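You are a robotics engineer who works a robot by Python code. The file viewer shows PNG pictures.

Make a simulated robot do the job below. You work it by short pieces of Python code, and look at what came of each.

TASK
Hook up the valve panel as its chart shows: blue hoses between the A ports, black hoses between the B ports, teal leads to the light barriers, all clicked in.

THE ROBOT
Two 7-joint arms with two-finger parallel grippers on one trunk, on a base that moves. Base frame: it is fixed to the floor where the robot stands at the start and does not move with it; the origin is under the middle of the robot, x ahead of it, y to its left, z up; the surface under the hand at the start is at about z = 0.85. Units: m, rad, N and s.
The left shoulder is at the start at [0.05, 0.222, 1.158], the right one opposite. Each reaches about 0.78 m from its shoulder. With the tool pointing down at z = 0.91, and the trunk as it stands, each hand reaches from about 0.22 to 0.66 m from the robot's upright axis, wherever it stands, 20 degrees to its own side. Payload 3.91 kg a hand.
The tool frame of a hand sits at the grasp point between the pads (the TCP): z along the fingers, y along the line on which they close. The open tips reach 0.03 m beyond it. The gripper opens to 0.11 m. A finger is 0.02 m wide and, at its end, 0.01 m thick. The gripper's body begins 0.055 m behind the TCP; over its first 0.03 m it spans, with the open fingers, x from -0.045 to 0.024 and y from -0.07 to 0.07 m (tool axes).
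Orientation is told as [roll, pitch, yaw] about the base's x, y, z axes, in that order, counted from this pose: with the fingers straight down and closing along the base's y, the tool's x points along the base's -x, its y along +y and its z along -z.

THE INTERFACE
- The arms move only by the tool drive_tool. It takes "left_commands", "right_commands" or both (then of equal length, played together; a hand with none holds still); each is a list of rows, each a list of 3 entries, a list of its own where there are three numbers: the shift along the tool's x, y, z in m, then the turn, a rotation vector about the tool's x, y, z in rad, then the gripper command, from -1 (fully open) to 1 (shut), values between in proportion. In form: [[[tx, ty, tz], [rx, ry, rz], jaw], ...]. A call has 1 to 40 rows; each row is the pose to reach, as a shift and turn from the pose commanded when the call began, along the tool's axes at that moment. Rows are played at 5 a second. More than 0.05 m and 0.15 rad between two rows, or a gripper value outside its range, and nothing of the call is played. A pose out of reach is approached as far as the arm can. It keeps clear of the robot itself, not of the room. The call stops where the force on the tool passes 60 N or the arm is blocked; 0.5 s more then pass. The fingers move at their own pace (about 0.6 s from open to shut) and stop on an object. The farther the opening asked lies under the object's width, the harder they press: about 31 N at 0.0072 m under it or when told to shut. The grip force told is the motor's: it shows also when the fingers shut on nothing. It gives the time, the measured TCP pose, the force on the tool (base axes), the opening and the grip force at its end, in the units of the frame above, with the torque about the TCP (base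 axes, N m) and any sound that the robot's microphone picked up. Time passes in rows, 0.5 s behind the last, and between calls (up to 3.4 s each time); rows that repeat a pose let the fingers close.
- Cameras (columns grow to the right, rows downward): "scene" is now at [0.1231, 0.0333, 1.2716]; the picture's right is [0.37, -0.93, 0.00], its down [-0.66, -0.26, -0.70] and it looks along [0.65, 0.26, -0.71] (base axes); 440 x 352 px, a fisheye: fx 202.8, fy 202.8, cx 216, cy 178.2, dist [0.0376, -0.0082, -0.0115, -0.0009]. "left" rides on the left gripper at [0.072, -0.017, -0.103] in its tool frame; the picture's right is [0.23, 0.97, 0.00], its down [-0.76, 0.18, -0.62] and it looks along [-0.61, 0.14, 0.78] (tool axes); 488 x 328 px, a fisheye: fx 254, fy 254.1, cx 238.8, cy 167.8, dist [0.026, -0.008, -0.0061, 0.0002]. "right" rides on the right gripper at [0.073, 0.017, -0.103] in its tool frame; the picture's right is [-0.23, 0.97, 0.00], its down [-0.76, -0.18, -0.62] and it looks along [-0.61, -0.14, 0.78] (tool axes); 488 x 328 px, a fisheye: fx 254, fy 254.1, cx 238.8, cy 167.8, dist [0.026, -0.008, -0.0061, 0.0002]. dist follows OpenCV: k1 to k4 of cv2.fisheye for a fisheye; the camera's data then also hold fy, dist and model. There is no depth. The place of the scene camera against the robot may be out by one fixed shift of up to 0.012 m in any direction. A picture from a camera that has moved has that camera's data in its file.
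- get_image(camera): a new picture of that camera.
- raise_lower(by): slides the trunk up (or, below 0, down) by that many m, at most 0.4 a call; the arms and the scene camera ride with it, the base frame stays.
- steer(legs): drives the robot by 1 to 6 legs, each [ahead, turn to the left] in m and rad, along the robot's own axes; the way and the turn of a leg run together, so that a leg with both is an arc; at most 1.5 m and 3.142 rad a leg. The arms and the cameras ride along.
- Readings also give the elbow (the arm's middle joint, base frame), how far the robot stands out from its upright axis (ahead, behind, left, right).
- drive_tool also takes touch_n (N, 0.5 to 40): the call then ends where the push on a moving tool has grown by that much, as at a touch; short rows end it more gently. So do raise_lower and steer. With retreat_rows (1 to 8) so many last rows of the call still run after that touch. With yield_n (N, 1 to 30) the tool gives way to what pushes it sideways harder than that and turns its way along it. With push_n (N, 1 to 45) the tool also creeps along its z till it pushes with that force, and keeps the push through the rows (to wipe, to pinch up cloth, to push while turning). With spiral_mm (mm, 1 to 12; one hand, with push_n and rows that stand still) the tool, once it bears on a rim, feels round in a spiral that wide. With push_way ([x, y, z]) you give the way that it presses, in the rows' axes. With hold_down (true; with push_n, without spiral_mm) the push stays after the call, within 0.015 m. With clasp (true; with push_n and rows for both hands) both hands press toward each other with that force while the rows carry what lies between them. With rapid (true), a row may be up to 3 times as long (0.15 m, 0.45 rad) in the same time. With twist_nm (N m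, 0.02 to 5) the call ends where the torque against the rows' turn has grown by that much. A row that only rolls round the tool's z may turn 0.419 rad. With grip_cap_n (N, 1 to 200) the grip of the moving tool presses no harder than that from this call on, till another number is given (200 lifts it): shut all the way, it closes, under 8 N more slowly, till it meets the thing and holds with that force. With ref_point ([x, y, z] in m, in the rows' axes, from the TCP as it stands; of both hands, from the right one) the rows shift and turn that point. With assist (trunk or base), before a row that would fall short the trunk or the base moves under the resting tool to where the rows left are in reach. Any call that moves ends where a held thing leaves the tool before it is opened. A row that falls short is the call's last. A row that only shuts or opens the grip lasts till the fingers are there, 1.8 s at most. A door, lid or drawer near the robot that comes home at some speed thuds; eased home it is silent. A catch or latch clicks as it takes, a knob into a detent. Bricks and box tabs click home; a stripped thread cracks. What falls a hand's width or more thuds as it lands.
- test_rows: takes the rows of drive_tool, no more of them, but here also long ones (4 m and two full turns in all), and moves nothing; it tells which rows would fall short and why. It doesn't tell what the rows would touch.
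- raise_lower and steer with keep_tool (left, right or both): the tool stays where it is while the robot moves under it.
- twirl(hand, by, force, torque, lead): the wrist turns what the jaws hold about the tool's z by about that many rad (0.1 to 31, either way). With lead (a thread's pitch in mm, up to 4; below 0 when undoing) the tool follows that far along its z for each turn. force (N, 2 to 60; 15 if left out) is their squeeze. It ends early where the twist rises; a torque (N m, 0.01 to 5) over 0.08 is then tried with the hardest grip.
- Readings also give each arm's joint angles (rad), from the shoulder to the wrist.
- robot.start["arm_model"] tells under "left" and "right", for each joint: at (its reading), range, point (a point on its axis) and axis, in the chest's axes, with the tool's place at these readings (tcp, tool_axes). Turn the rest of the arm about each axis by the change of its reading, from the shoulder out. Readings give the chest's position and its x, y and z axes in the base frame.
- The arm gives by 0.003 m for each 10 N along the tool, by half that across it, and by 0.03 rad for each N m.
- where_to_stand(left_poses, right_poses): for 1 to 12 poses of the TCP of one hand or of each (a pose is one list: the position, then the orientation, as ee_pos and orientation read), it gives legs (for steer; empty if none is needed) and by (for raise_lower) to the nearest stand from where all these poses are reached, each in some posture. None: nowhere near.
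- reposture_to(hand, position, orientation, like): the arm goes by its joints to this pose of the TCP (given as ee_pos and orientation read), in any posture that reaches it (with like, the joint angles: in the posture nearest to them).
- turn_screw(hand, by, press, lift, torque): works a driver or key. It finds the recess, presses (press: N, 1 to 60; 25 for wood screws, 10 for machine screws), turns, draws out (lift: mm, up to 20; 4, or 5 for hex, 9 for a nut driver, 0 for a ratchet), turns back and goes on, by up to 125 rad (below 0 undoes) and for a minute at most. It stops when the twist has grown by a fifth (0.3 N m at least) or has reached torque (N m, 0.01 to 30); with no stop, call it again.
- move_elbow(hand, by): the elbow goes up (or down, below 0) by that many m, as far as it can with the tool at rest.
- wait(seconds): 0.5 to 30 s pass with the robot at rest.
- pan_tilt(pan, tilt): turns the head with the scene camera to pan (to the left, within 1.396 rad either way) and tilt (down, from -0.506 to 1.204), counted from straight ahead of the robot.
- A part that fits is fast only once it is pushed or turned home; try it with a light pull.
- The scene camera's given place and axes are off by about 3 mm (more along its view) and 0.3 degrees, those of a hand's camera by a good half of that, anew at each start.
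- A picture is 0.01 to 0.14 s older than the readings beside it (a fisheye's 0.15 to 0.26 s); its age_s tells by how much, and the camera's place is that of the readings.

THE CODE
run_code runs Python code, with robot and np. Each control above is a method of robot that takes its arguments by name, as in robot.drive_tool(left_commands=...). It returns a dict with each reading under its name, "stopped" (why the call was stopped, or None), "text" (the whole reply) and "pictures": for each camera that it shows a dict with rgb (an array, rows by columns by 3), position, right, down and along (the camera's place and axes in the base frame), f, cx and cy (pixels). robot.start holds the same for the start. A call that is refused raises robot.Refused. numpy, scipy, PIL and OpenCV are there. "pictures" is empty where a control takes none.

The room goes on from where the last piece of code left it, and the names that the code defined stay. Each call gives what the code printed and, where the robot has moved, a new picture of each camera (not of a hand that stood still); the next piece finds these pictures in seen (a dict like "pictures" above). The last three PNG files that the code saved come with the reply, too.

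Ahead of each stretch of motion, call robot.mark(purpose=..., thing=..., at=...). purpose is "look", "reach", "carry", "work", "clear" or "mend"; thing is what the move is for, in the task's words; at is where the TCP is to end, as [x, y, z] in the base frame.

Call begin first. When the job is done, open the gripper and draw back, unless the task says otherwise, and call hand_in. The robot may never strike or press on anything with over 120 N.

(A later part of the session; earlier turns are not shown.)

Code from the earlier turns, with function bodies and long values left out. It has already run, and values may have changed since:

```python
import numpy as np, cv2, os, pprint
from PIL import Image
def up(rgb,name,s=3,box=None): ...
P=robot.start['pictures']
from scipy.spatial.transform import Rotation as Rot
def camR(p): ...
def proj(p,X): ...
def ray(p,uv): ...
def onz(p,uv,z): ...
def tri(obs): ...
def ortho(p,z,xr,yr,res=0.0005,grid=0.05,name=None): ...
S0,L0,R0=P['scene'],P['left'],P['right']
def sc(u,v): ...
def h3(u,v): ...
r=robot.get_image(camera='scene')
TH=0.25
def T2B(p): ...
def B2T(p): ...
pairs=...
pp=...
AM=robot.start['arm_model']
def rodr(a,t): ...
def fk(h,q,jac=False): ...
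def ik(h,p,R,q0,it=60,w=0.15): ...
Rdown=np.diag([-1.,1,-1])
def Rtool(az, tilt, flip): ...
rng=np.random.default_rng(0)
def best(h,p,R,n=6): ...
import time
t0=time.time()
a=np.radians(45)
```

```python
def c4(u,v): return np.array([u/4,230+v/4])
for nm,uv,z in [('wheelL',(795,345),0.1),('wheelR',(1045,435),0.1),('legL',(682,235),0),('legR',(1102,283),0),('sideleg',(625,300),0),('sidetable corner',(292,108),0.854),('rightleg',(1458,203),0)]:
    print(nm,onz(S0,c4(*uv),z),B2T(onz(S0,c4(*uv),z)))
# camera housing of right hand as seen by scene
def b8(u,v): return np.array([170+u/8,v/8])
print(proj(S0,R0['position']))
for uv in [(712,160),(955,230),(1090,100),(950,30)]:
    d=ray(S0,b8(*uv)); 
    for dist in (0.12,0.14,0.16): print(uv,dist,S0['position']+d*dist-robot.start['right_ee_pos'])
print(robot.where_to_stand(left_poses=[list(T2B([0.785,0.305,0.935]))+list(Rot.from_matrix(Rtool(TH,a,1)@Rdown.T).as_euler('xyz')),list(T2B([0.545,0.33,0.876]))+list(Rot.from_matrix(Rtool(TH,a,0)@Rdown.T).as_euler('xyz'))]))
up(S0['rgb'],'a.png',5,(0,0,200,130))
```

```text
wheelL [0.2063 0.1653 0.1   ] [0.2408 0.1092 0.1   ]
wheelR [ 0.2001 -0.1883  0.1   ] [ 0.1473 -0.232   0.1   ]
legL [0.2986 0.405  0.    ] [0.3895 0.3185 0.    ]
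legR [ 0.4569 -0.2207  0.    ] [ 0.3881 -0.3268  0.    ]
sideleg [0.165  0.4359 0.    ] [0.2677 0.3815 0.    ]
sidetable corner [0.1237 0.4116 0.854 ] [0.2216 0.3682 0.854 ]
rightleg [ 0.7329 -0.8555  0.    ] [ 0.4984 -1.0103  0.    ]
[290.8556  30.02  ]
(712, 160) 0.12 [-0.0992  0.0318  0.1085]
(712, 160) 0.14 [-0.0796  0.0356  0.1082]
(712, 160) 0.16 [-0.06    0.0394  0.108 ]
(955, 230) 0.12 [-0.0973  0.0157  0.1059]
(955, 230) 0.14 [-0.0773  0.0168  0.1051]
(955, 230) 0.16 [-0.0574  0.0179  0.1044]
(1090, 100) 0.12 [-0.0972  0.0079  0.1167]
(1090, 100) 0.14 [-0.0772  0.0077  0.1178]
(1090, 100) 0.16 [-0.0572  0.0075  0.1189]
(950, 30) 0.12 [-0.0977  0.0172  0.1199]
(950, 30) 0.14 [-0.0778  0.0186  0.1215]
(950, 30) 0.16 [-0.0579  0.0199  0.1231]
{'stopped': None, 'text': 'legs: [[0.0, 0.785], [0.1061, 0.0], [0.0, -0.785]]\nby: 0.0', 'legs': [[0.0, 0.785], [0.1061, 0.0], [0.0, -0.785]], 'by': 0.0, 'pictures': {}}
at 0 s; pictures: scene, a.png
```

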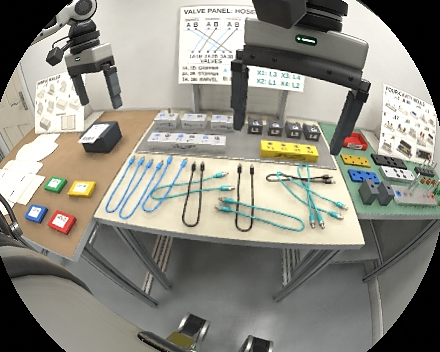

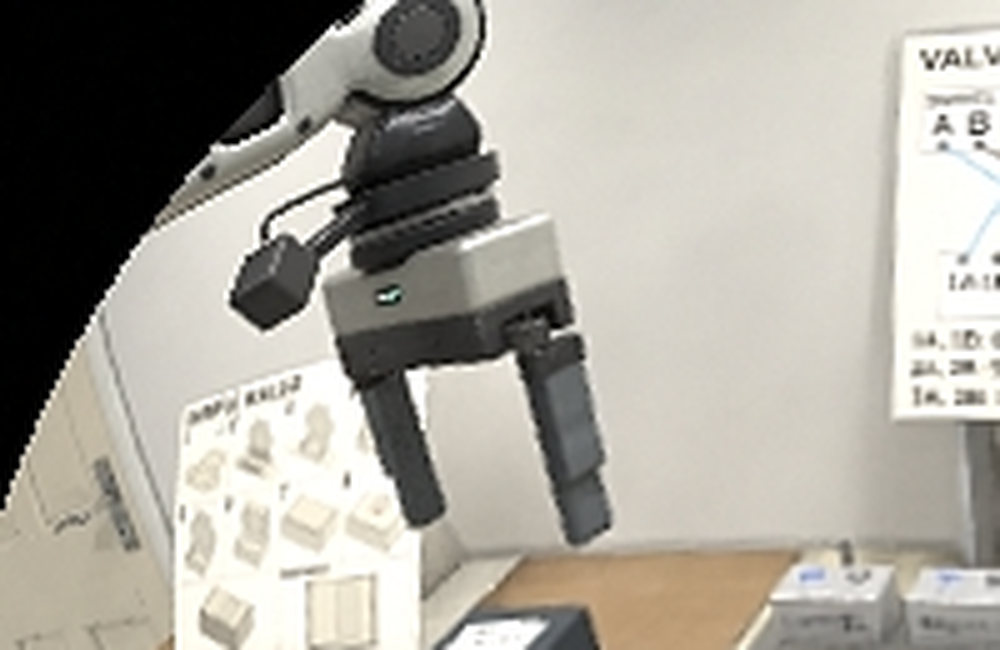

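```python
robot.mark(purpose="reach",thing="valve panel and first blue hose",at=[0.40,0.51,1.13])
r=robot.steer(legs=[[0.13,0.245]]); print(r['text']); P1=r['pictures']
robot.mark(purpose="look",thing="valve panel and its chart",at=list(r['left_ee_pos']))
r=robot.pan_tilt(pan=0.05,tilt=0.72); print(r['text']); last=r
up(r['pictures']['scene']['rgb'],'a.png',3.5)
```

```text
clock: 1.6
left_ee_pos: [0.4044, 0.5049, 1.1336]
left_orientation: [0.0, 0.001, 0.237]
left_contact_force: [-0.1, -0.3, -0.3]
left_wrist_torque: [0.01, -0.02, -0.04]
left_width: 0.1099
left_finger_force: 0.0
left_joint angles: [-0.265, 2.065, 0.433, 1.689, 2.059, -1.634, 0.307]
left_elbow: [0.1176, 0.5051, 1.2965]
right_ee_pos: [0.4512, 0.1189, 1.1612]
right_orientation: [-0.001, -0.001, 0.238]
right_contact_force: [-0.8, -0.1, 0.4]
right_wrist_torque: [-0.02, -0.01, 0.0]
right_width: 0.1101
right_finger_force: 0.1
right_joint angles: [1.876, 0.147, -1.25, 1.648, -1.223, 1.894, -1.534]
right_elbow: [0.5057, -0.1437, 1.2531]
trunk travel left (down, up): [-0.4, 0.082]
robot x, y, heading: [0.1229, 0.0166, 0.241]
stands out: [0.43, 0.293, 0.549, 0.305]
chest position: [0.126, 0.0158, 1.1579]
chest axes: [[0.9721, 0.2348, -0.0002], [-0.2348, 0.9721, -0.0003], [0.0001, 0.0003, 1.0]]
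head pan, tilt: [0.38, 0.791]
clock: 2.8
left_ee_pos: [0.4046, 0.5048, 1.1337]
left_orientation: [0.0, 0.001, 0.237]
left_contact_force: [-0.4, -0.5, 0.3]
left_wrist_torque: [-0.03, 0.02, 0.01]
left_width: 0.1099
left_finger_force: 0.1
left_joint angles: [-0.265, 2.065, 0.433, 1.689, 2.059, -1.634, 0.307]
left_elbow: [0.1176, 0.5051, 1.2965]
right_ee_pos: [0.4517, 0.1188, 1.1613]
right_orientation: [-0.001, -0.001, 0.238]
right_contact_force: [0.5, -0.9, -0.6]
right_wrist_torque: [-0.02, 0.04, -0.01]
right_width: 0.1101
right_finger_force: 0.1
right_joint angles: [1.876, 0.147, -1.25, 1.646, -1.223, 1.894, -1.534]
right_elbow: [0.5087, -0.1457, 1.2531]
trunk travel left (down, up): [-0.4, 0.082]
robot x, y, heading: [0.1265, 0.0138, 0.237]
stands out: [0.43, 0.293, 0.549, 0.305]
chest position: [0.1265, 0.0156, 1.1579]
chest axes: [[0.972, 0.2351, 0.0], [-0.2351, 0.972, 0.0], [0.0, 0.0, 1.0]]
head pan, tilt: [0.049, 0.721]
Traceback (most recent call last):
  File "code6", line 6, in <module>
    up(r['pictures']['scene']['rgb'],'a.png',3.5)
       ~~~~~~~~~~~~~^^^^^^^^^
KeyError: 'scene'
at 3 s; pictures: scene, right, left
```

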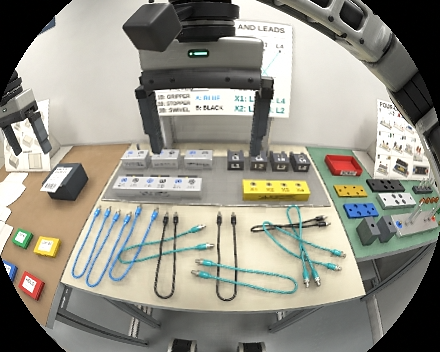

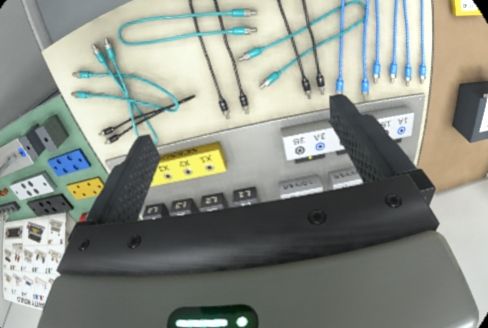

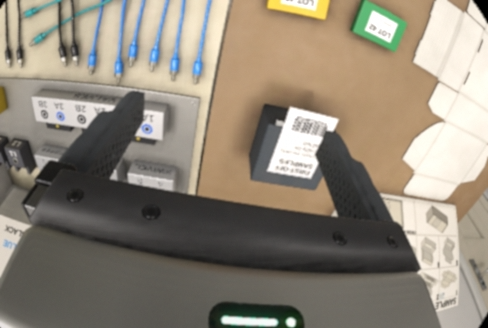

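```python
from scipy.interpolate import PchipInterpolator
from scipy.spatial.transform import Slerp
RT=Rot.from_euler('z',TH).as_matrix()
def tcam(p):
    q=dict(p)
    for k in ('position','right','down','along'): q[k]=B2T(p[k])
    return q
def pose(h,r=None):
    r=r or last
    return B2T(r[h+'_ee_pos']), RT.T@Rot.from_euler('xyz',r[h+'_orientation']).as_matrix()@Rdown
VIEWS=[]
def keep(pics,r,tag=''):
    out={}
    for k,p in pics.items():
        c=tcam(p); c['cam']=k; c['tag']=tag; c['id']=len(VIEWS)
        if k!='scene': c['tp'],c['tR']=pose(k,r)
        VIEWS.append(c); out[k]=c
    return out
keep(P,robot.start,'start'); V=keep(seen,last,'stand')
def snap(cam,tag=''):
    c=keep(robot.get_image(camera=cam)['pictures'],last,tag)[cam]; V[cam]=c; return c
CMD={h:pose(h) for h in ('left','right')}
JAW={'left':-1.0,'right':-1.0}
def jw(w): return 1-2*w/0.11
def dense(h,wps,start=None,jaw0=None):
    # wps: (p,R,jaw); smooth path through them; each leg turns by less than pi
    p0,R0_=start or CMD[h]; j0=JAW[h] if jaw0 is None else jaw0
    Ps=np.array([p0]+[w[0] for w in wps],float); Rs=Rot.from_matrix(np.array([R0_]+[w[1] for w in wps])); Js=np.array([j0]+[w[2] for w in wps],float)
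    d=[max(np.linalg.norm(Ps[i+1]-Ps[i])/0.04,(Rs[i].inv()*Rs[i+1]).magnitude()/0.14,0.3) for i in range(len(wps))]
    s=np.r_[0,np.cumsum(d)]; ss=np.linspace(0,s[-1],600)
    return PchipInterpolator(s,Ps)(ss),Slerp(s,Rs)(np.clip(ss,0,s[-1])),np.interp(ss,s,Js)
def sample(D,v=0.04,w=0.14,n=None,ease=True):
    p,R,j=D
    c=np.r_[0,np.cumsum(np.maximum(np.maximum(np.linalg.norm(np.diff(p,axis=0),axis=1)/v,(R[:-1].inv()*R[1:]).magnitude()/w),1e-6))]
    N=n or max(1,int(np.ceil(c[-1]+(1.5 if ease else 0))))
    st=np.ones(N)
    if ease and N>=4: st[0]=0.6; st[-2]=0.7; st[-1]=0.3
    t=np.cumsum(st)/st.sum()*c[-1]; idx=np.clip(np.searchsorted(c,t-1e-9),0,len(c)-1); idx[-1]=len(c)-1
    return [(p[i],R[i].as_matrix(),j[i]) for i in idx]
def torows(h,pts,start=None):
    p0,R0_=start or CMD[h]
    return [[list(map(float,R0_.T@(p-p0))),list(map(float,Rot.from_matrix(R0_.T@R).as_rotvec())),float(np.clip(j,-1,1))] for p,R,j in pts]
def brief(r,hs):
    for h in hs:
        p,R=pose(h,r); e=CMD[h]
        print(h,'p',p,'dp',((p-e[0])*1000).round(1),'dR',Rot.from_matrix(R@e[1].T).as_rotvec().round(3),'F',B2T(r[h+'_contact_force']).round(1),'w',r[h+'_width'],'g',r[h+'_finger_force'],'q',np.round(r[h+'_joint angles'],2))
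    known=('clock','left_','right_','trunk','robot x','stands','chest','head')
    extra=[l for l in r['text'].split('\n') if not l.startswith(known)]
    print('t',r['clock'],'chest',B2T(r['chest position']),'stopped',r['stopped'],extra)
def play(pts,quiet=False,**kw):
    global last
    n=len(next(iter(pts.values())))
    nch=int(np.ceil(n/40)); size=int(np.ceil(n/nch))
    for i in range(0,n,size):
        args={h+'_commands':torows(h,pts[h][i:i+size]) for h in pts}
        r=robot.drive_tool(**args,**kw); last=r
        for h in pts:
            p,R,j=pts[h][i:i+size][-1]; CMD[h]=(np.array(p),R); JAW[h]=j
        if not quiet or r['stopped']: brief(r,list(pts))
        if r['stopped']:
            for h in pts: CMD[h]=pose(h)
            break
    return r
def plan(v=0.04,w=0.14,**hw):
    D={h:dense(h,wp) for h,wp in hw.items()}
    n=max(len(sample(D[h],v,w)) for h in D)
    return {h:sample(D[h],v,w,n) for h in D}
def test(pts):
    n=len(next(iter(pts.values()))); k=int(np.ceil(n/40))
    t=robot.test_rows(**{h+'_commands':torows(h,pts[h][::-1][::k][::-1]) for h in pts}); print(n,'rows:',t['text']); return t
def mark(purpose,thing,p): robot.mark(purpose=purpose,thing=thing,at=[float(x) for x in T2B(p).round(4)])
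rad=np.radians
ortho(V['left'],0.861,(0.45,0.72),(0.0,0.4),0.0003,name='a.png')
ortho(V['right'],0.861,(0.33,0.72),(-0.38,0.38),0.0005,name='b.png')
pts=plan(left=[(np.array([0.535,0.315,0.94]),Rtool(0,rad(20),0),jw(0.03))],right=[(np.array([0.57,-0.24,1.06]),Rtool(0,rad(15),0),-1)])
test(pts); print(CMD)
```

```text
9 rows: every row is in reach
{'left': (array([0.5169, 0.389 , 1.1337]), array([[-0.9999,  0.013 , -0.001 ],
       [ 0.013 ,  0.9999,  0.    ],
       [ 0.001 , -0.    , -1.    ]])), 'right': (array([0.467 , 0.0034, 1.1613]), array([[-0.9999,  0.012 ,  0.001 ],
       [ 0.012 ,  0.9999, -0.001 ],
       [-0.001 , -0.001 , -1.    ]]))}
at 3 s; pictures: scene, a.png, b.png
```

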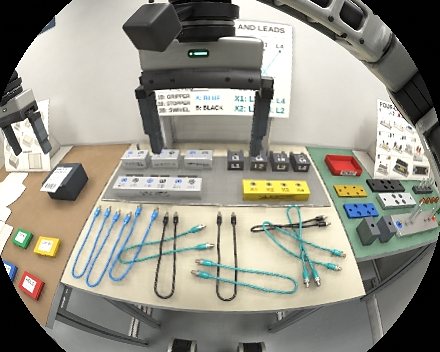

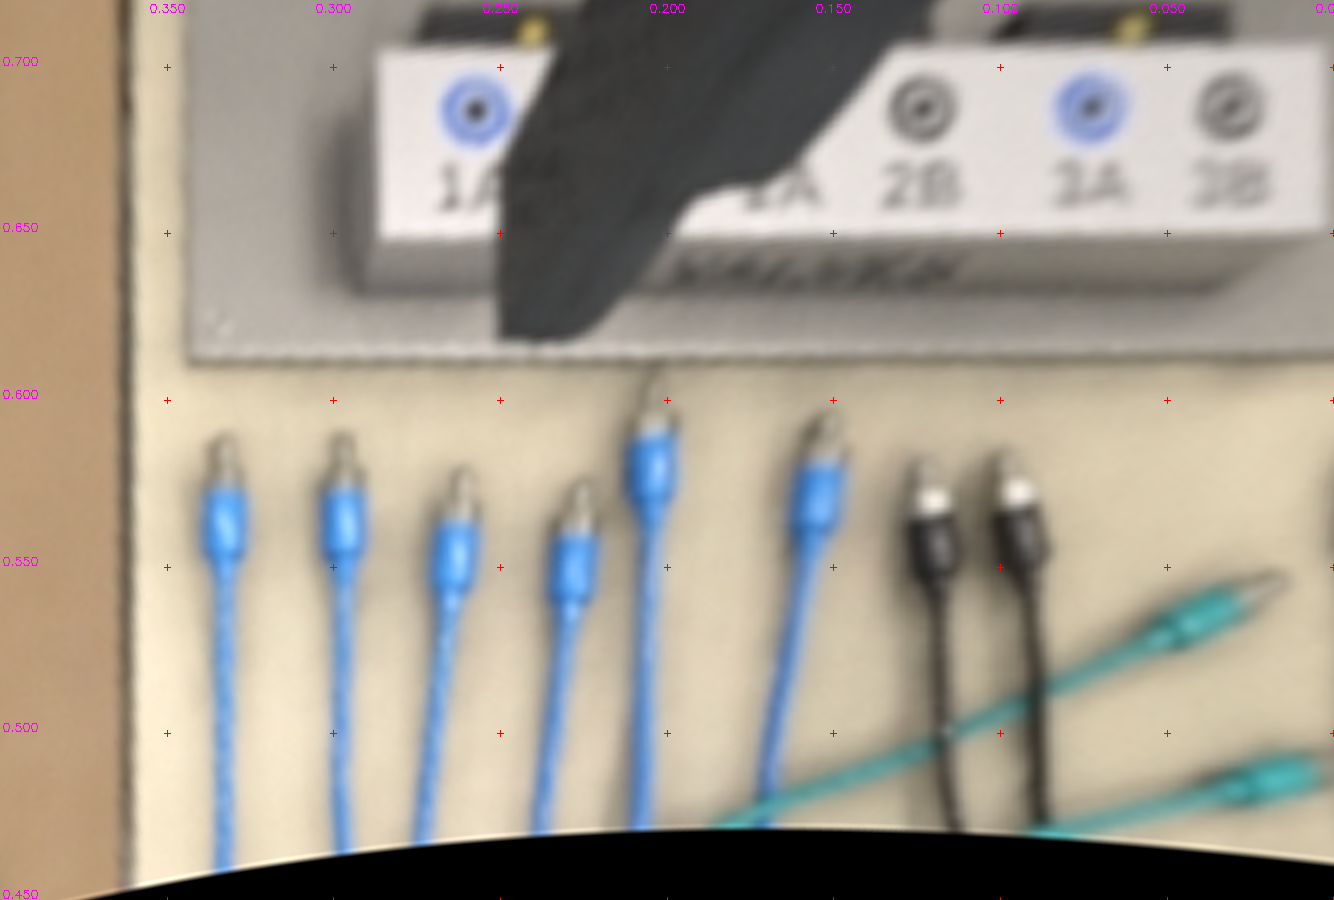

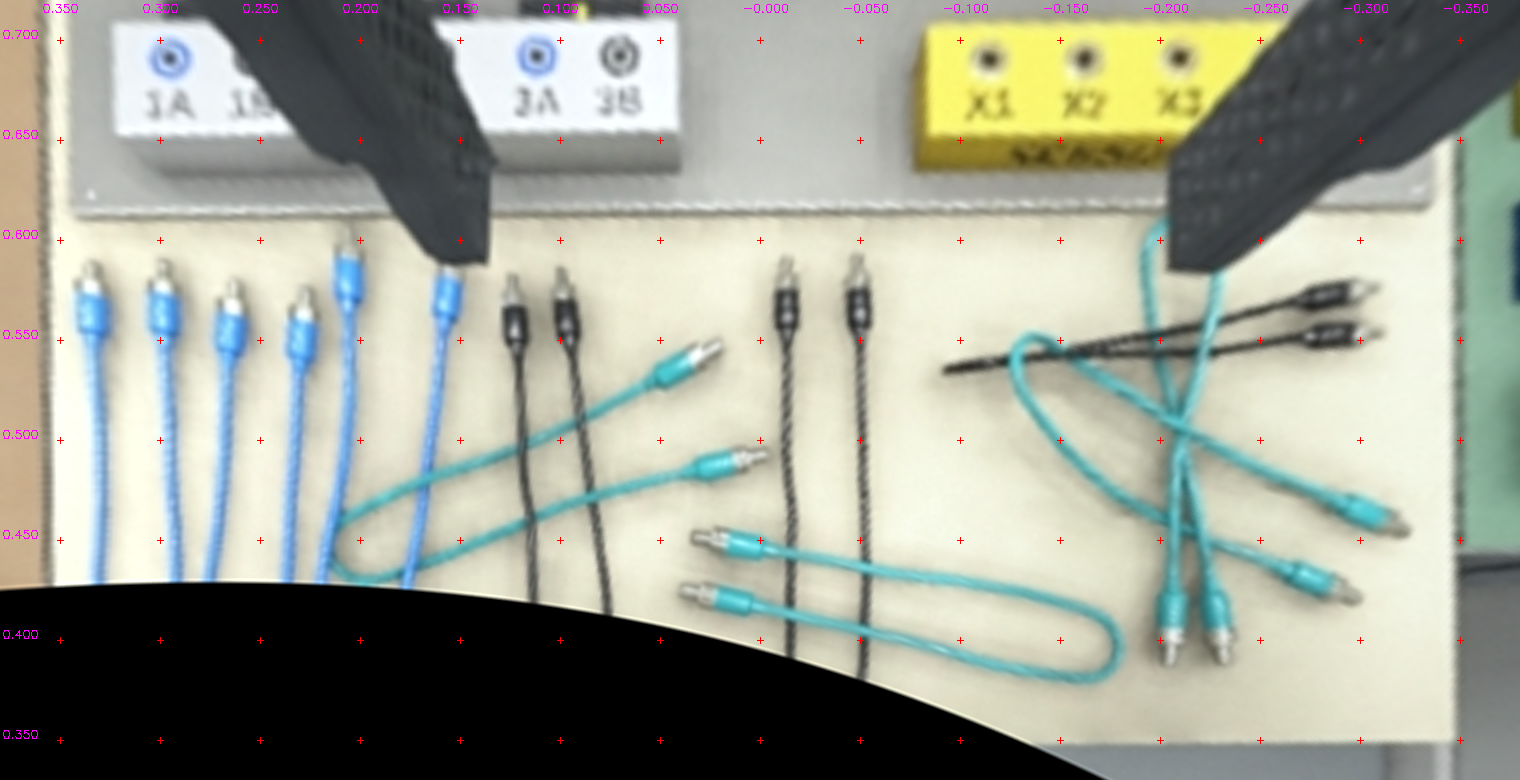

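```python
pL=np.array([0.535,0.297,0.925])
mark("reach","first blue hose, first plug",pL)
pts=plan(left=[(pL,Rtool(0,rad(22),0),jw(0.03))],right=[(np.array([0.55,-0.24,1.05]),Rtool(0,rad(15),0),-1)])
r=play(pts); print(r['pictures'].keys())
V=keep(r['pictures'],r,'pre b1')
if not V: V={}; [snap(c) for c in ('scene','left','right')]
up(V['left']['rgb'],'a.png',3); up(V['scene']['rgb'],'b.png',5,(90,0,350,215)); up(V['right']['rgb'],'c.png',3)
```

```text
left p [0.5342 0.2986 0.9274] dp [-0.8  1.6  2.4] dR [-0.005 -0.002  0.001] F [-0.1 -0.2  0.8] w 0.0299 g 0.1 q [-0.7   2.01  0.33  2.18  1.23 -0.81  1.08]
right p [ 0.5491 -0.2416  1.049 ] dp [-0.9 -1.6 -1. ] dR [-0.001  0.001  0.001] F [0.  0.2 0.6] w 0.1101 g 0.0 q [ 1.74  0.99 -1.51  2.06 -1.62  1.58 -2.09]
t 5.0 chest [ 0.1261 -0.0168  1.1589] stopped None ["left joints allow a turn about the tool's z of: [4.538, -1.92]", "right joints allow a turn about the tool's z of: [5.061, -0.873]"]
dict_keys([])
at 5 s; pictures: scene, right, left, a.png, b.png, c.png
```

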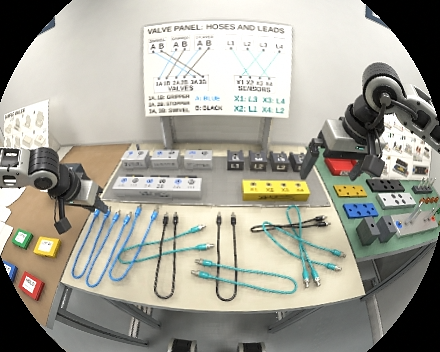

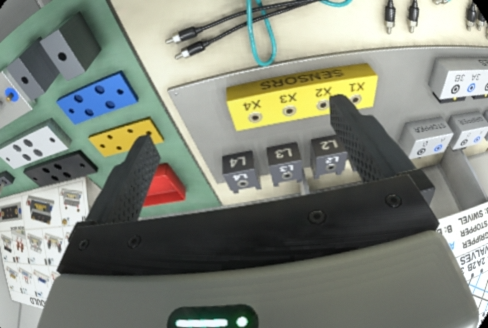

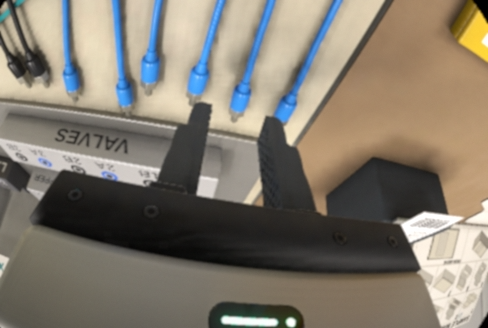

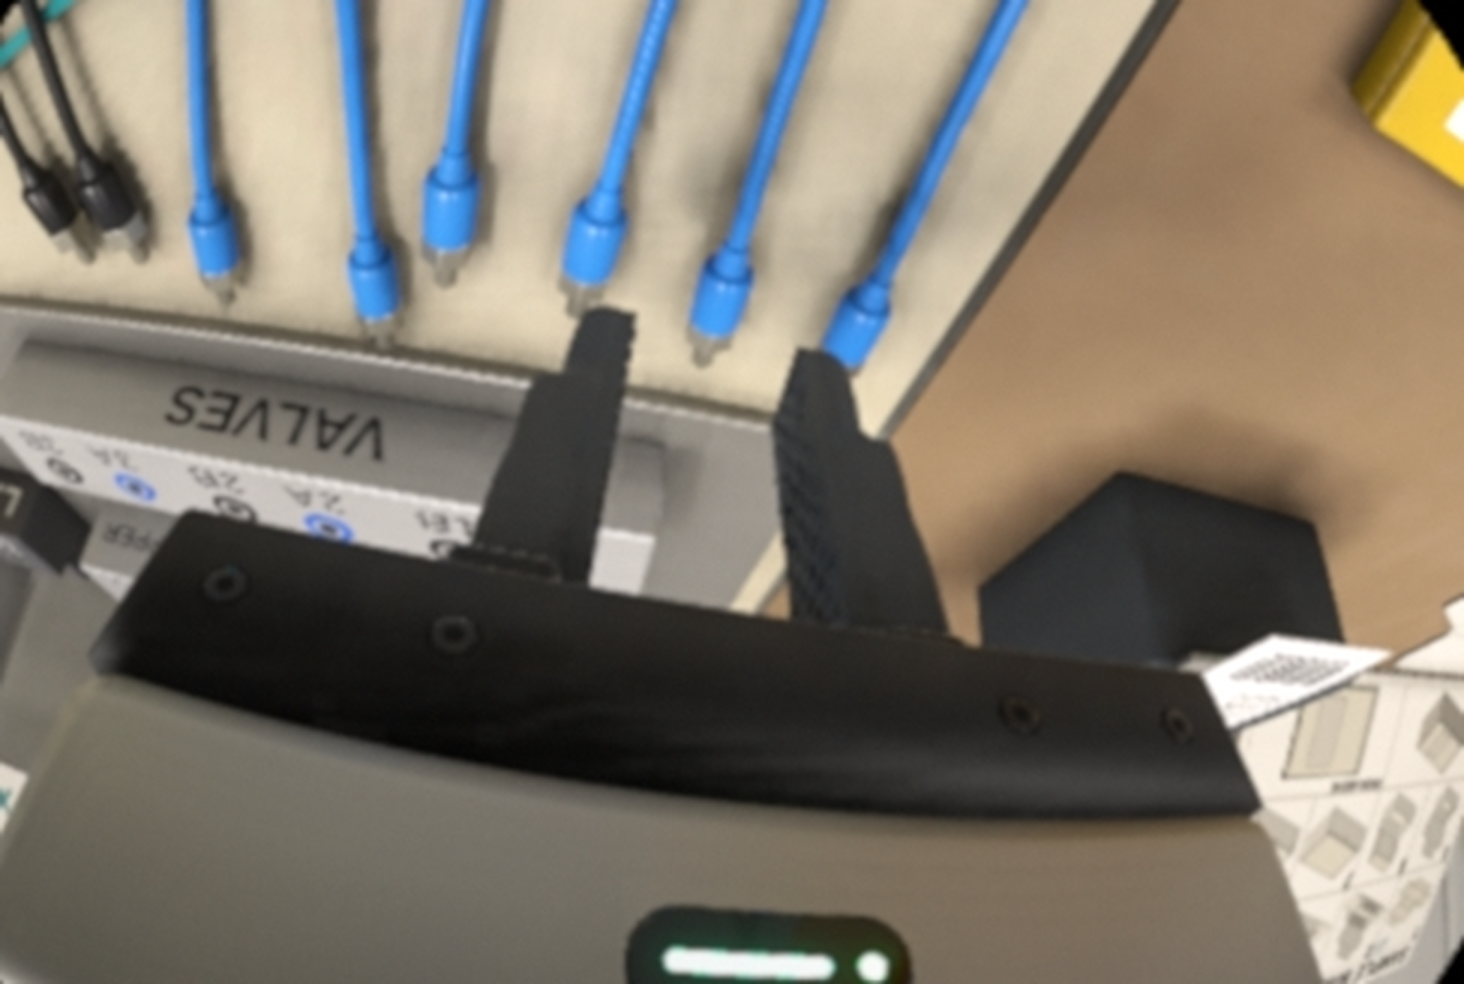

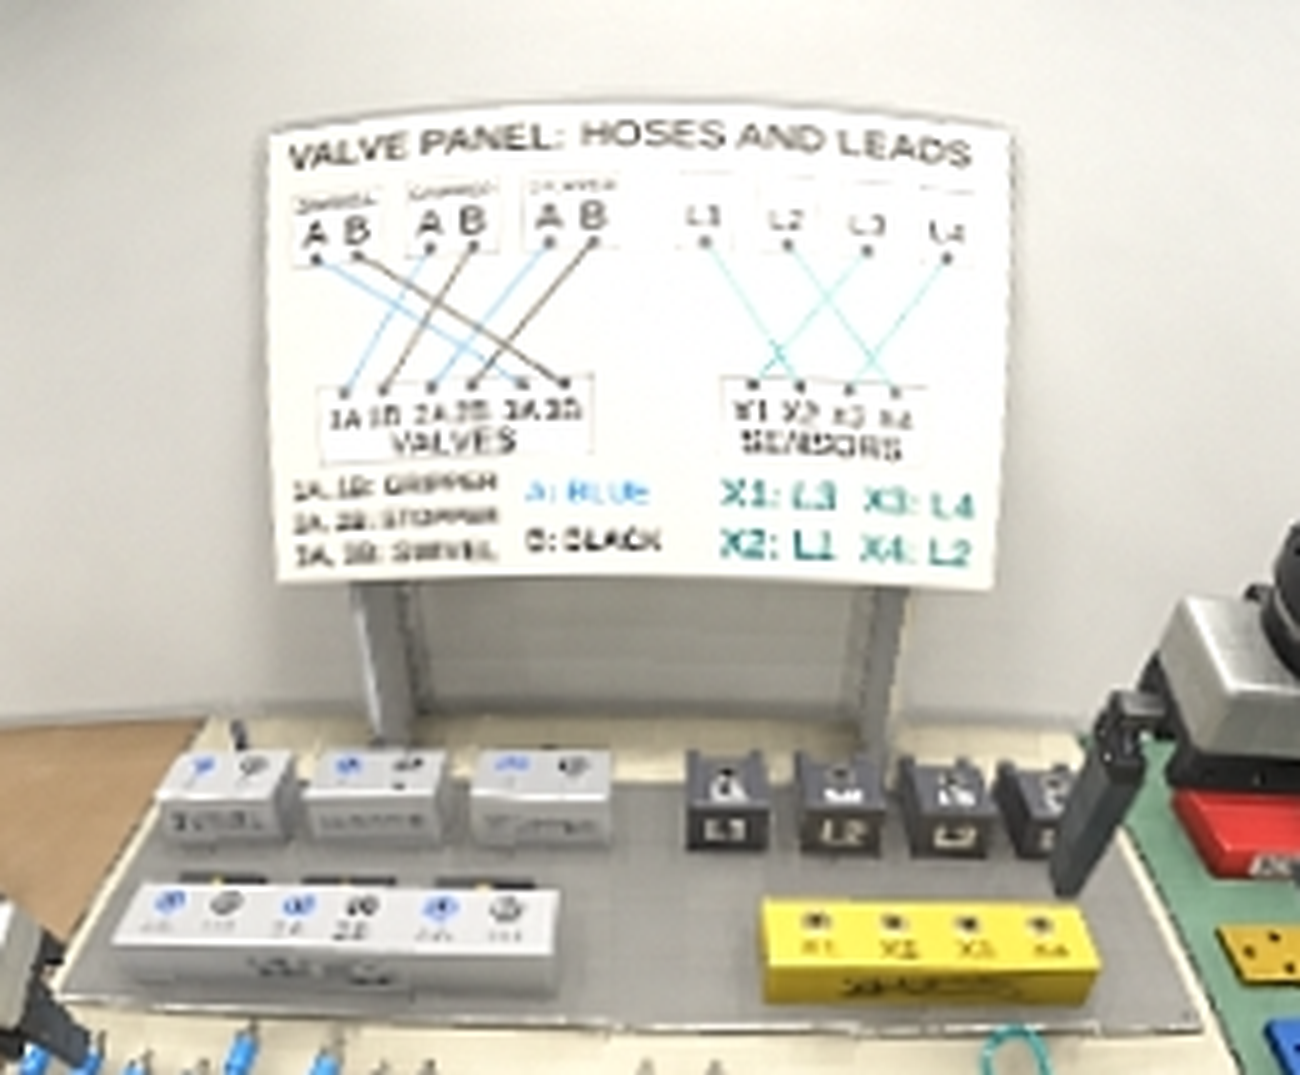

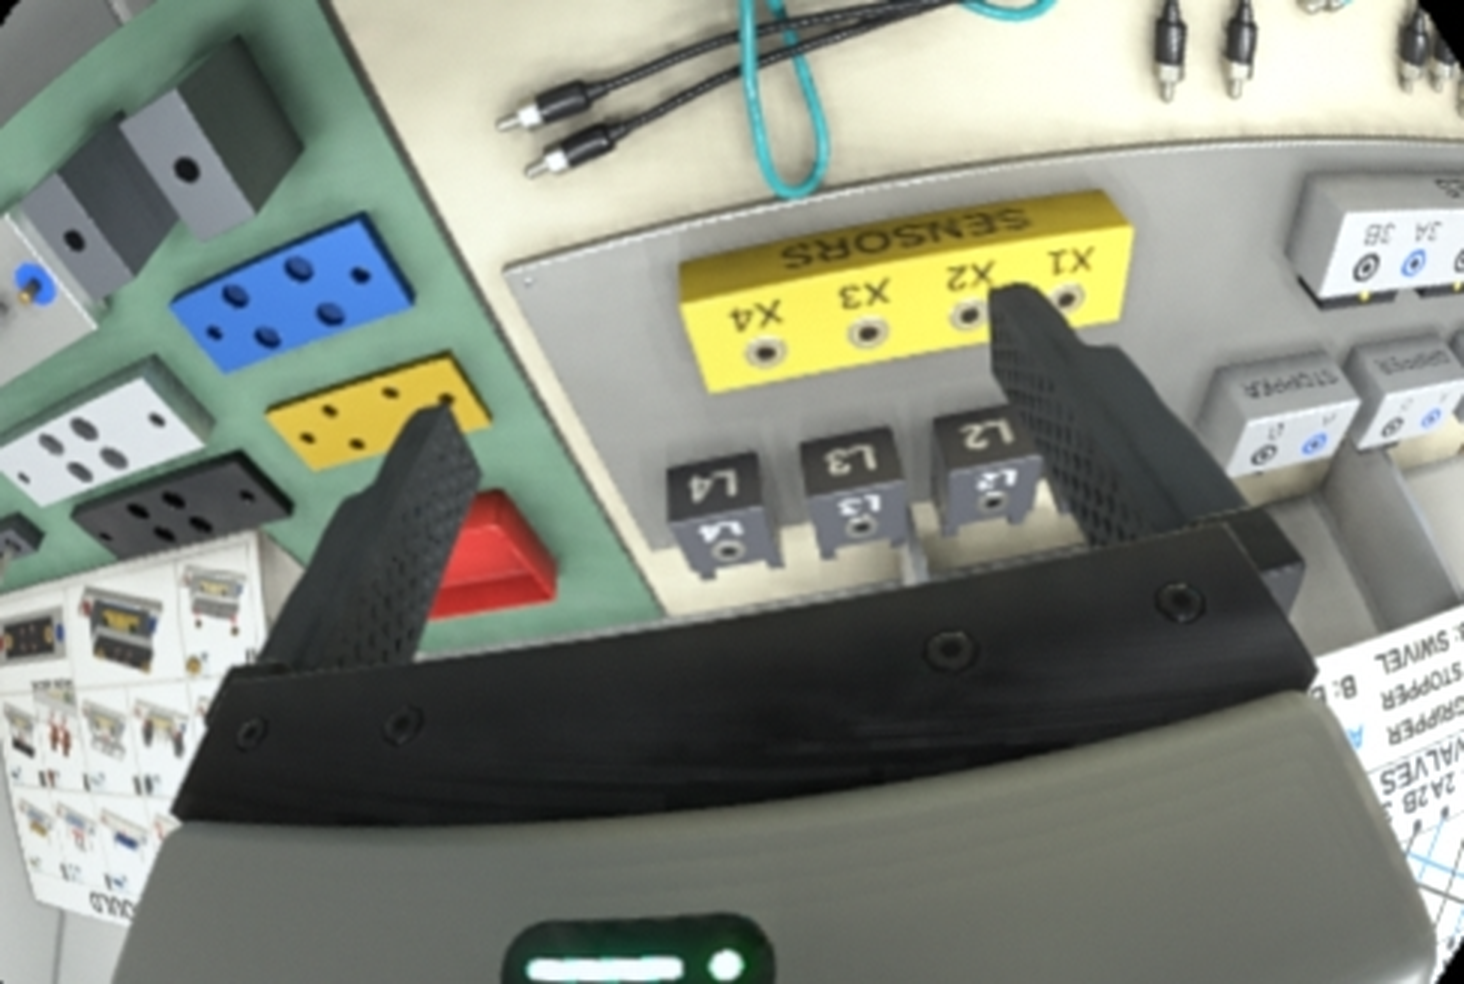

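```python
def zoom(c,X,half=30,s=10,marks=(),lines=(),name=None,gamma=1.0):
    uv=proj(c,X) if len(X)==3 else np.array(X,float)
    u0,v0=int(round(uv[0]))-half,int(round(uv[1]))-half
    n=2*half*s; g=(np.arange(n)+0.5)/s-0.5
    U,W=np.meshgrid(g+u0,g+v0); im=cv2.remap(c['rgb'],U.astype(np.float32),W.astype(np.float32),cv2.INTER_CUBIC)
    if gamma!=1: im=(255*(im/255.)**gamma).astype(np.uint8)
    f=lambda q:((np.asarray(q)-[u0,v0]+0.5)*s-0.5)
    for L in lines: cv2.polylines(im,[np.round(f(proj(c,L))*8).astype(np.int32)],False,(255,0,0),1,cv2.LINE_AA,3)
    for m in marks: cv2.drawMarker(im,tuple(int(x) for x in np.round(f(proj(c,m)))),(0,255,0),cv2.MARKER_CROSS,11,1)
    for k in range(-(-u0//10)*10,u0+2*half,10): x=int(f((k,0))[0]); cv2.line(im,(x,0),(x,8),(255,0,255),1); cv2.putText(im,str(k),(x-12,20),0,0.4,(255,0,255),1)
    for k in range(-(-v0//10)*10,v0+2*half,10): y=int(f((0,k))[1]); cv2.line(im,(0,y),(8,y),(255,0,255),1); cv2.putText(im,str(k),(10,y+4),0,0.4,(255,0,255),1)
    if name: Image.fromarray(im).save(name)
    return im
def tile(ims,name,nc=2):
    H=max(i.shape[0] for i in ims); W=max(i.shape[1] for i in ims); nr=-(-len(ims)//nc)
    out=np.zeros((H*nr,W*min(nc,len(ims)),3),np.uint8)
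    for k,i in enumerate(ims): out[(k//nc)*H:(k//nc)*H+i.shape[0],(k%nc)*W:(k%nc)*W+i.shape[1]]=i
    Image.fromarray(out).save(name)
for c in VIEWS: print(c['id'],c['cam'],c['tag'],c['position'])
ims=[ortho(V['right'],0.861,(0.545,0.595),(-0.325,-0.255),0.0001,0.01),ortho(V['right'],0.861,(0.545,0.595),(-0.065,0.005),0.0001,0.01),
 ortho(V['left'],0.861,(0.54,0.59),(0.245,0.315),0.0001,0.01),ortho(VIEWS[2] if VIEWS[2]['cam']=='left' else VIEWS[1],0.861,(0.54,0.59),(0.245,0.315),0.0001,0.01)]
tile(ims,'a.png')
c=V['left']; tp,tR=c['tp'],c['tR']
def fingerlines(tp,tR,w):
    L=[]
    for sg in (1,-1):
        y=sg*w/2
        L.append(np.array([[0.01,y,-0.02],[0.01,y,0.03],[-0.01,y,0.03],[-0.01,y,-0.02]])@tR.T+tp)
        L.append(np.array([[0.01,y,0.03],[0.01,y+sg*0.01,0.03],[0.01,y+sg*0.01,0.01]])@tR.T+tp)
    return L
zoom(c,tp+0.02*tR[:,2],60,10,lines=fingerlines(tp,tR,0.0299),name='b.png',gamma=0.6);
```

```text
0 scene start [0.1275 0.0018 1.2716]
1 right start [ 0.2688 -0.0269  1.2657]
2 left start [0.4    0.3041 1.237 ]
3 scene stand [ 0.2594 -0.0139  1.2779]
4 right stand [0.3937 0.0209 1.2655]
5 left stand [0.4445 0.3718 1.2384]
6 scene  [ 0.2593 -0.0137  1.2785]
7 left  [0.4302 0.2817 0.9946]
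8 right  [ 0.4523 -0.2237  1.1309]
at 5 s; pictures: a.png, b.png
```

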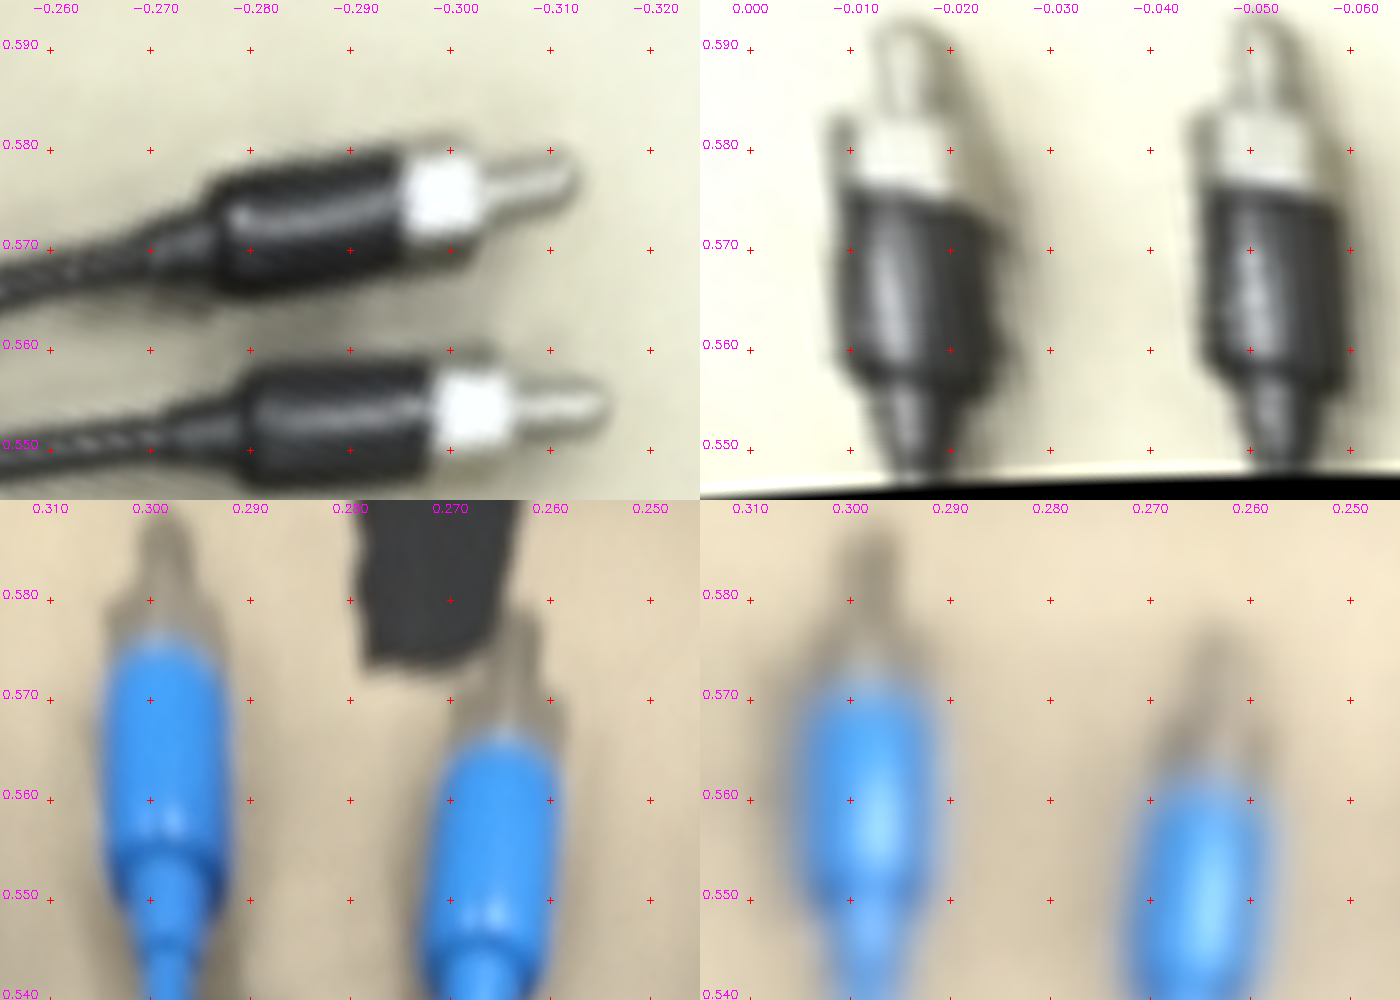

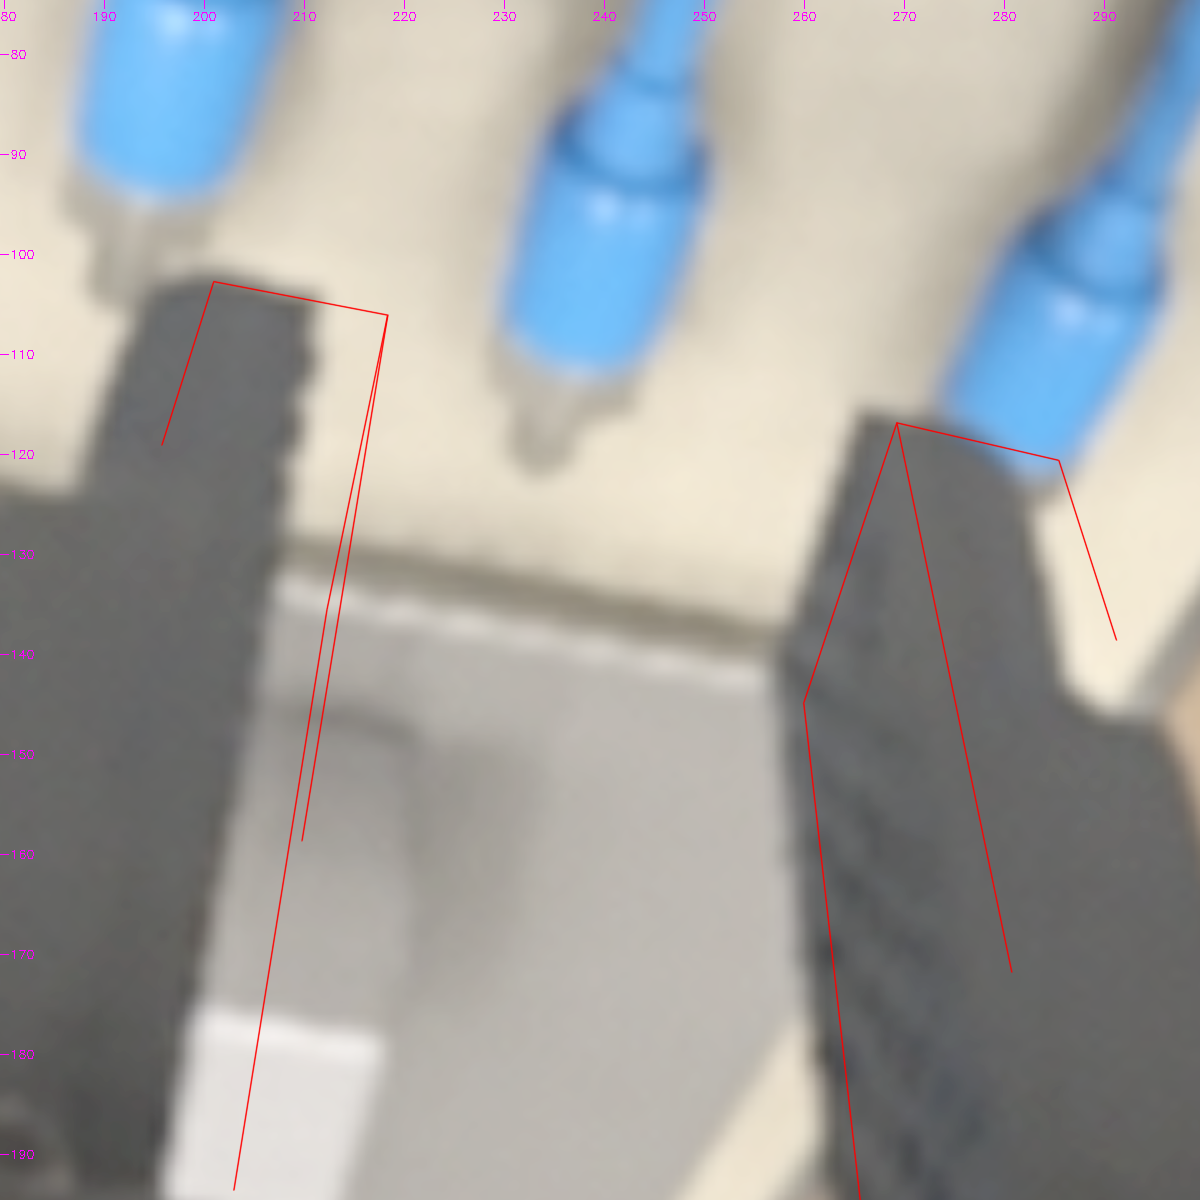

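```python
from scipy.ndimage import map_coordinates, gaussian_filter
from scipy.optimize import minimize
PORT={'1A':(0.660,0.270),'1B':(0.660,0.232),'2A':(0.660,0.187),'2B':(0.660,0.149),'3A':(0.660,0.104),'3B':(0.660,0.066),'swA':(0.802,0.303),'swB':(0.802,0.265),'grA':(0.802,0.19),'grB':(0.802,0.152),'stA':(0.802,0.08),'stB':(0.802,0.041),
'X1':(0.659,-0.102),'X2':(0.659,-0.145),'X3':(0.659,-0.188),'X4':(0.659,-0.231),'L1':(0.80,-0.059),'L2':(0.80,-0.135),'L3':(0.80,-0.211),'L4':(0.80,-0.287)}
PORT={k:np.r_[v,0.899] for k,v in PORT.items()}
def samp(c,X):
    uv=proj(c,X); return np.stack([map_coordinates(c['rgb'][...,k].astype(float),[uv[...,1],uv[...,0]],order=1,mode='nearest') for k in range(3)],-1)
def centre(c,X,R=0.0085,srch=0.006):
    rr=np.linspace(0.0008,R,10); aa=np.linspace(0,2*np.pi,24,endpoint=False)
    O=np.stack([rr[:,None]*np.cos(aa),rr[:,None]*np.sin(aa),0*rr[:,None]*aa],-1)
    def cost(d):
        d=np.atleast_2d(d); I=samp(c,X+np.c_[d,np.zeros(len(d))][:,None,None,:]+O)
        return I.var(2).mean((1,2))/(I.reshape(len(d),-1,3).var(1).mean(1)+20)
    g=np.arange(-srch,srch+1e-9,0.001); G=np.stack(np.meshgrid(g,g),-1).reshape(-1,2); d=G[np.argmin(cost(G))]
    g=np.arange(-0.001,0.00101,0.0001); G=d+np.stack(np.meshgrid(g,g),-1).reshape(-1,2); cs=cost(G); d=G[np.argmin(cs)]
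    Y=X+np.r_[d,0]; return Y,proj(c,Y),cs.min()
OBS=[]
def findports(c,names,srch=0.006,add=True,thr=0.45):
    ims=[]
    for n in names:
        Y,uv,cs=centre(c,PORT[n],0.0085 if n[0] not in 'XL' else 0.0065,srch)
        print(c['id'],c['cam'],n,Y,'d',((Y-PORT[n])*1000).round(1),uv.round(1),round(cs,2))
        if add and cs<thr: OBS.append((c['id'],n,uv))
        im=zoom(c,Y,14,6,marks=[Y]); cv2.putText(im,n+' v%d'%c['id'],(40,160),0,0.5,(255,0,0),1); ims.append(im)
    return ims
ims=[]
for i,ns in [(1,['1A','1B','2A','swB']),(2,['1A','1B','2A','2B','3A','X2','X3']),(4,['1A','3A','3B','X1','X2','X3']),(5,['1A','2B','3A','3B']),(7,['3A','3B']),(8,['X1','X2','X3','X4','L2','L3','L4','3A','3B','stA','stB','grA','grB'])]:
    ims+=findports(VIEWS[i],ns)
tile(ims,'a.png',8)
c=VIEWS[8]; tp,tR=c['tp'],c['tR']
c2=VIEWS[5]
tile([zoom(cc,cc['tp']+cc['tR']@[0.01,sg*0.058,0.025],25,12,lines=fingerlines(cc['tp'],cc['tR'],0.11),gamma=0.6) for cc in (c,VIEWS[2]) for sg in (-1,1)],'b.png')
```

```text
1 right 1A [0.661  0.2698 0.899 ] d [ 1.  -0.2  0. ] [447.2 138.2] 0.12
1 right 1B [0.6586 0.2338 0.899 ] d [-1.4  1.8  0. ] [434.6 143.1] 0.36
1 right 2A [0.6619 0.1868 0.899 ] d [ 1.9 -0.2  0. ] [417.1 152.1] 0.05
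1 right swB [0.8015 0.2618 0.899 ] d [-0.5 -3.2  0. ] [440.9 182.9] 0.18
2 left 1A [0.6586 0.2698 0.899 ] d [-1.4 -0.2  0. ] [221.6 163.2] 0.03
2 left 1B [0.6584 0.2328 0.899 ] d [-1.6  0.8  0. ] [199.8 163.5] 0.09
2 left 2A [0.6588 0.1874 0.899 ] d [-1.2  0.4  0. ] [174.  164.3] 0.05
2 left 2B [0.6589 0.1505 0.899 ] d [-1.1  1.5  0. ] [153.9 164.7] 0.15
2 left 3A [0.6589 0.1049 0.899 ] d [-1.1  0.9  0. ] [130.4 165.3] 0.05
2 left X2 [ 0.6572 -0.1388  0.899 ] d [-1.8  6.2  0. ] [ 34.9 167.1] 0.05
2 left X3 [ 0.6573 -0.1819  0.899 ] d [-1.7  6.1  0. ] [ 22.9 167.5] 0.06
4 right 1A [0.6631 0.2695 0.899 ] d [ 3.1 -0.5  0. ] [401.1 130.2] 0.06
4 right 3A [0.6641 0.1033 0.899 ] d [ 4.1 -0.7  0. ] [319.8 146.1] 0.03
4 right 3B [0.6643 0.0657 0.899 ] d [ 4.3 -0.3  0. ] [299.5 150.1] 0.12
4 right X1 [ 0.6628 -0.102   0.899 ] d [3.8 0.  0. ] [209.  167.2] 0.02
4 right X2 [ 0.663  -0.1451  0.899 ] d [ 4.  -0.1  0. ] [187.6 171.6] 0.02
4 right X3 [ 0.6635 -0.1881  0.899 ] d [ 4.5 -0.1  0. ] [167.5 175.9] 0.01
5 left 1A [0.6624 0.2688 0.899 ] d [ 2.4 -1.2  0. ] [146.5 128.7] 0.02
5 left 2B [0.6628 0.1485 0.899 ] d [ 2.8 -0.5  0. ] [ 81.2 118.8] 0.11
5 left 3A [0.6633 0.103  0.899 ] d [ 3.3 -1.   0. ] [ 60.  116.1] 0.04
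5 left 3B [0.6631 0.0655 0.899 ] d [ 3.1 -0.5  0. ] [ 44.1 113.8] 0.16
7 left 3A [0.6588 0.1094 0.899 ] d [-1.2  5.4  0. ] [ 44.6 162.1] 0.2
7 left 3B [0.6591 0.073  0.899 ] d [-0.9  7.   0. ] [ 21.3 156.5] 0.31
8 right X1 [ 0.6619 -0.1088  0.899 ] d [ 2.9 -6.8  0. ] [355.1  99.4] 0.11
8 right X2 [ 0.6625 -0.1519  0.899 ] d [ 3.5 -6.9  0. ] [322.8 104.8] 0.01
8 right X3 [ 0.6628 -0.1947  0.899 ] d [ 3.8 -6.7  0. ] [289.  110.7] 0.01
8 right X4 [ 0.663  -0.2374  0.899 ] d [ 4.  -6.4  0. ] [254.8 117.3] 0.01
8 right L2 [ 0.801  -0.1335  0.899 ] d [1.  1.5 0. ] [330.5 167.4] 0.05
8 right L3 [ 0.8016 -0.2075  0.899 ] d [1.6 3.5 0. ] [286.9 175.5] 0.03
8 right L4 [ 0.8024 -0.2823  0.899 ] d [2.4 4.7 0. ] [242.5 183.5] 0.03
8 right 3A [0.6639 0.0988 0.899 ] d [ 3.9 -5.2  0. ] [471.   87.4] 0.09
8 right 3B [0.6642 0.0613 0.899 ] d [ 4.2 -4.7  0. ] [455.   88.8] 0.2
8 right stA [0.8049 0.086  0.899 ] d [2.9 6.  0. ] [437.7 147.7] 0.16
8 right stB [0.8066 0.0419 0.899 ] d [4.6 0.9 0. ] [419.2 152. ] 0.45
8 right grA [0.8032 0.197  0.899 ] d [1.2 7.  0. ] [476.3 139. ] 0.26
8 right grB [0.8035 0.1562 0.899 ] d [1.5 4.2 0. ] [463.4 141.9] 0.43
at 5 s; pictures: a.png, b.png
```

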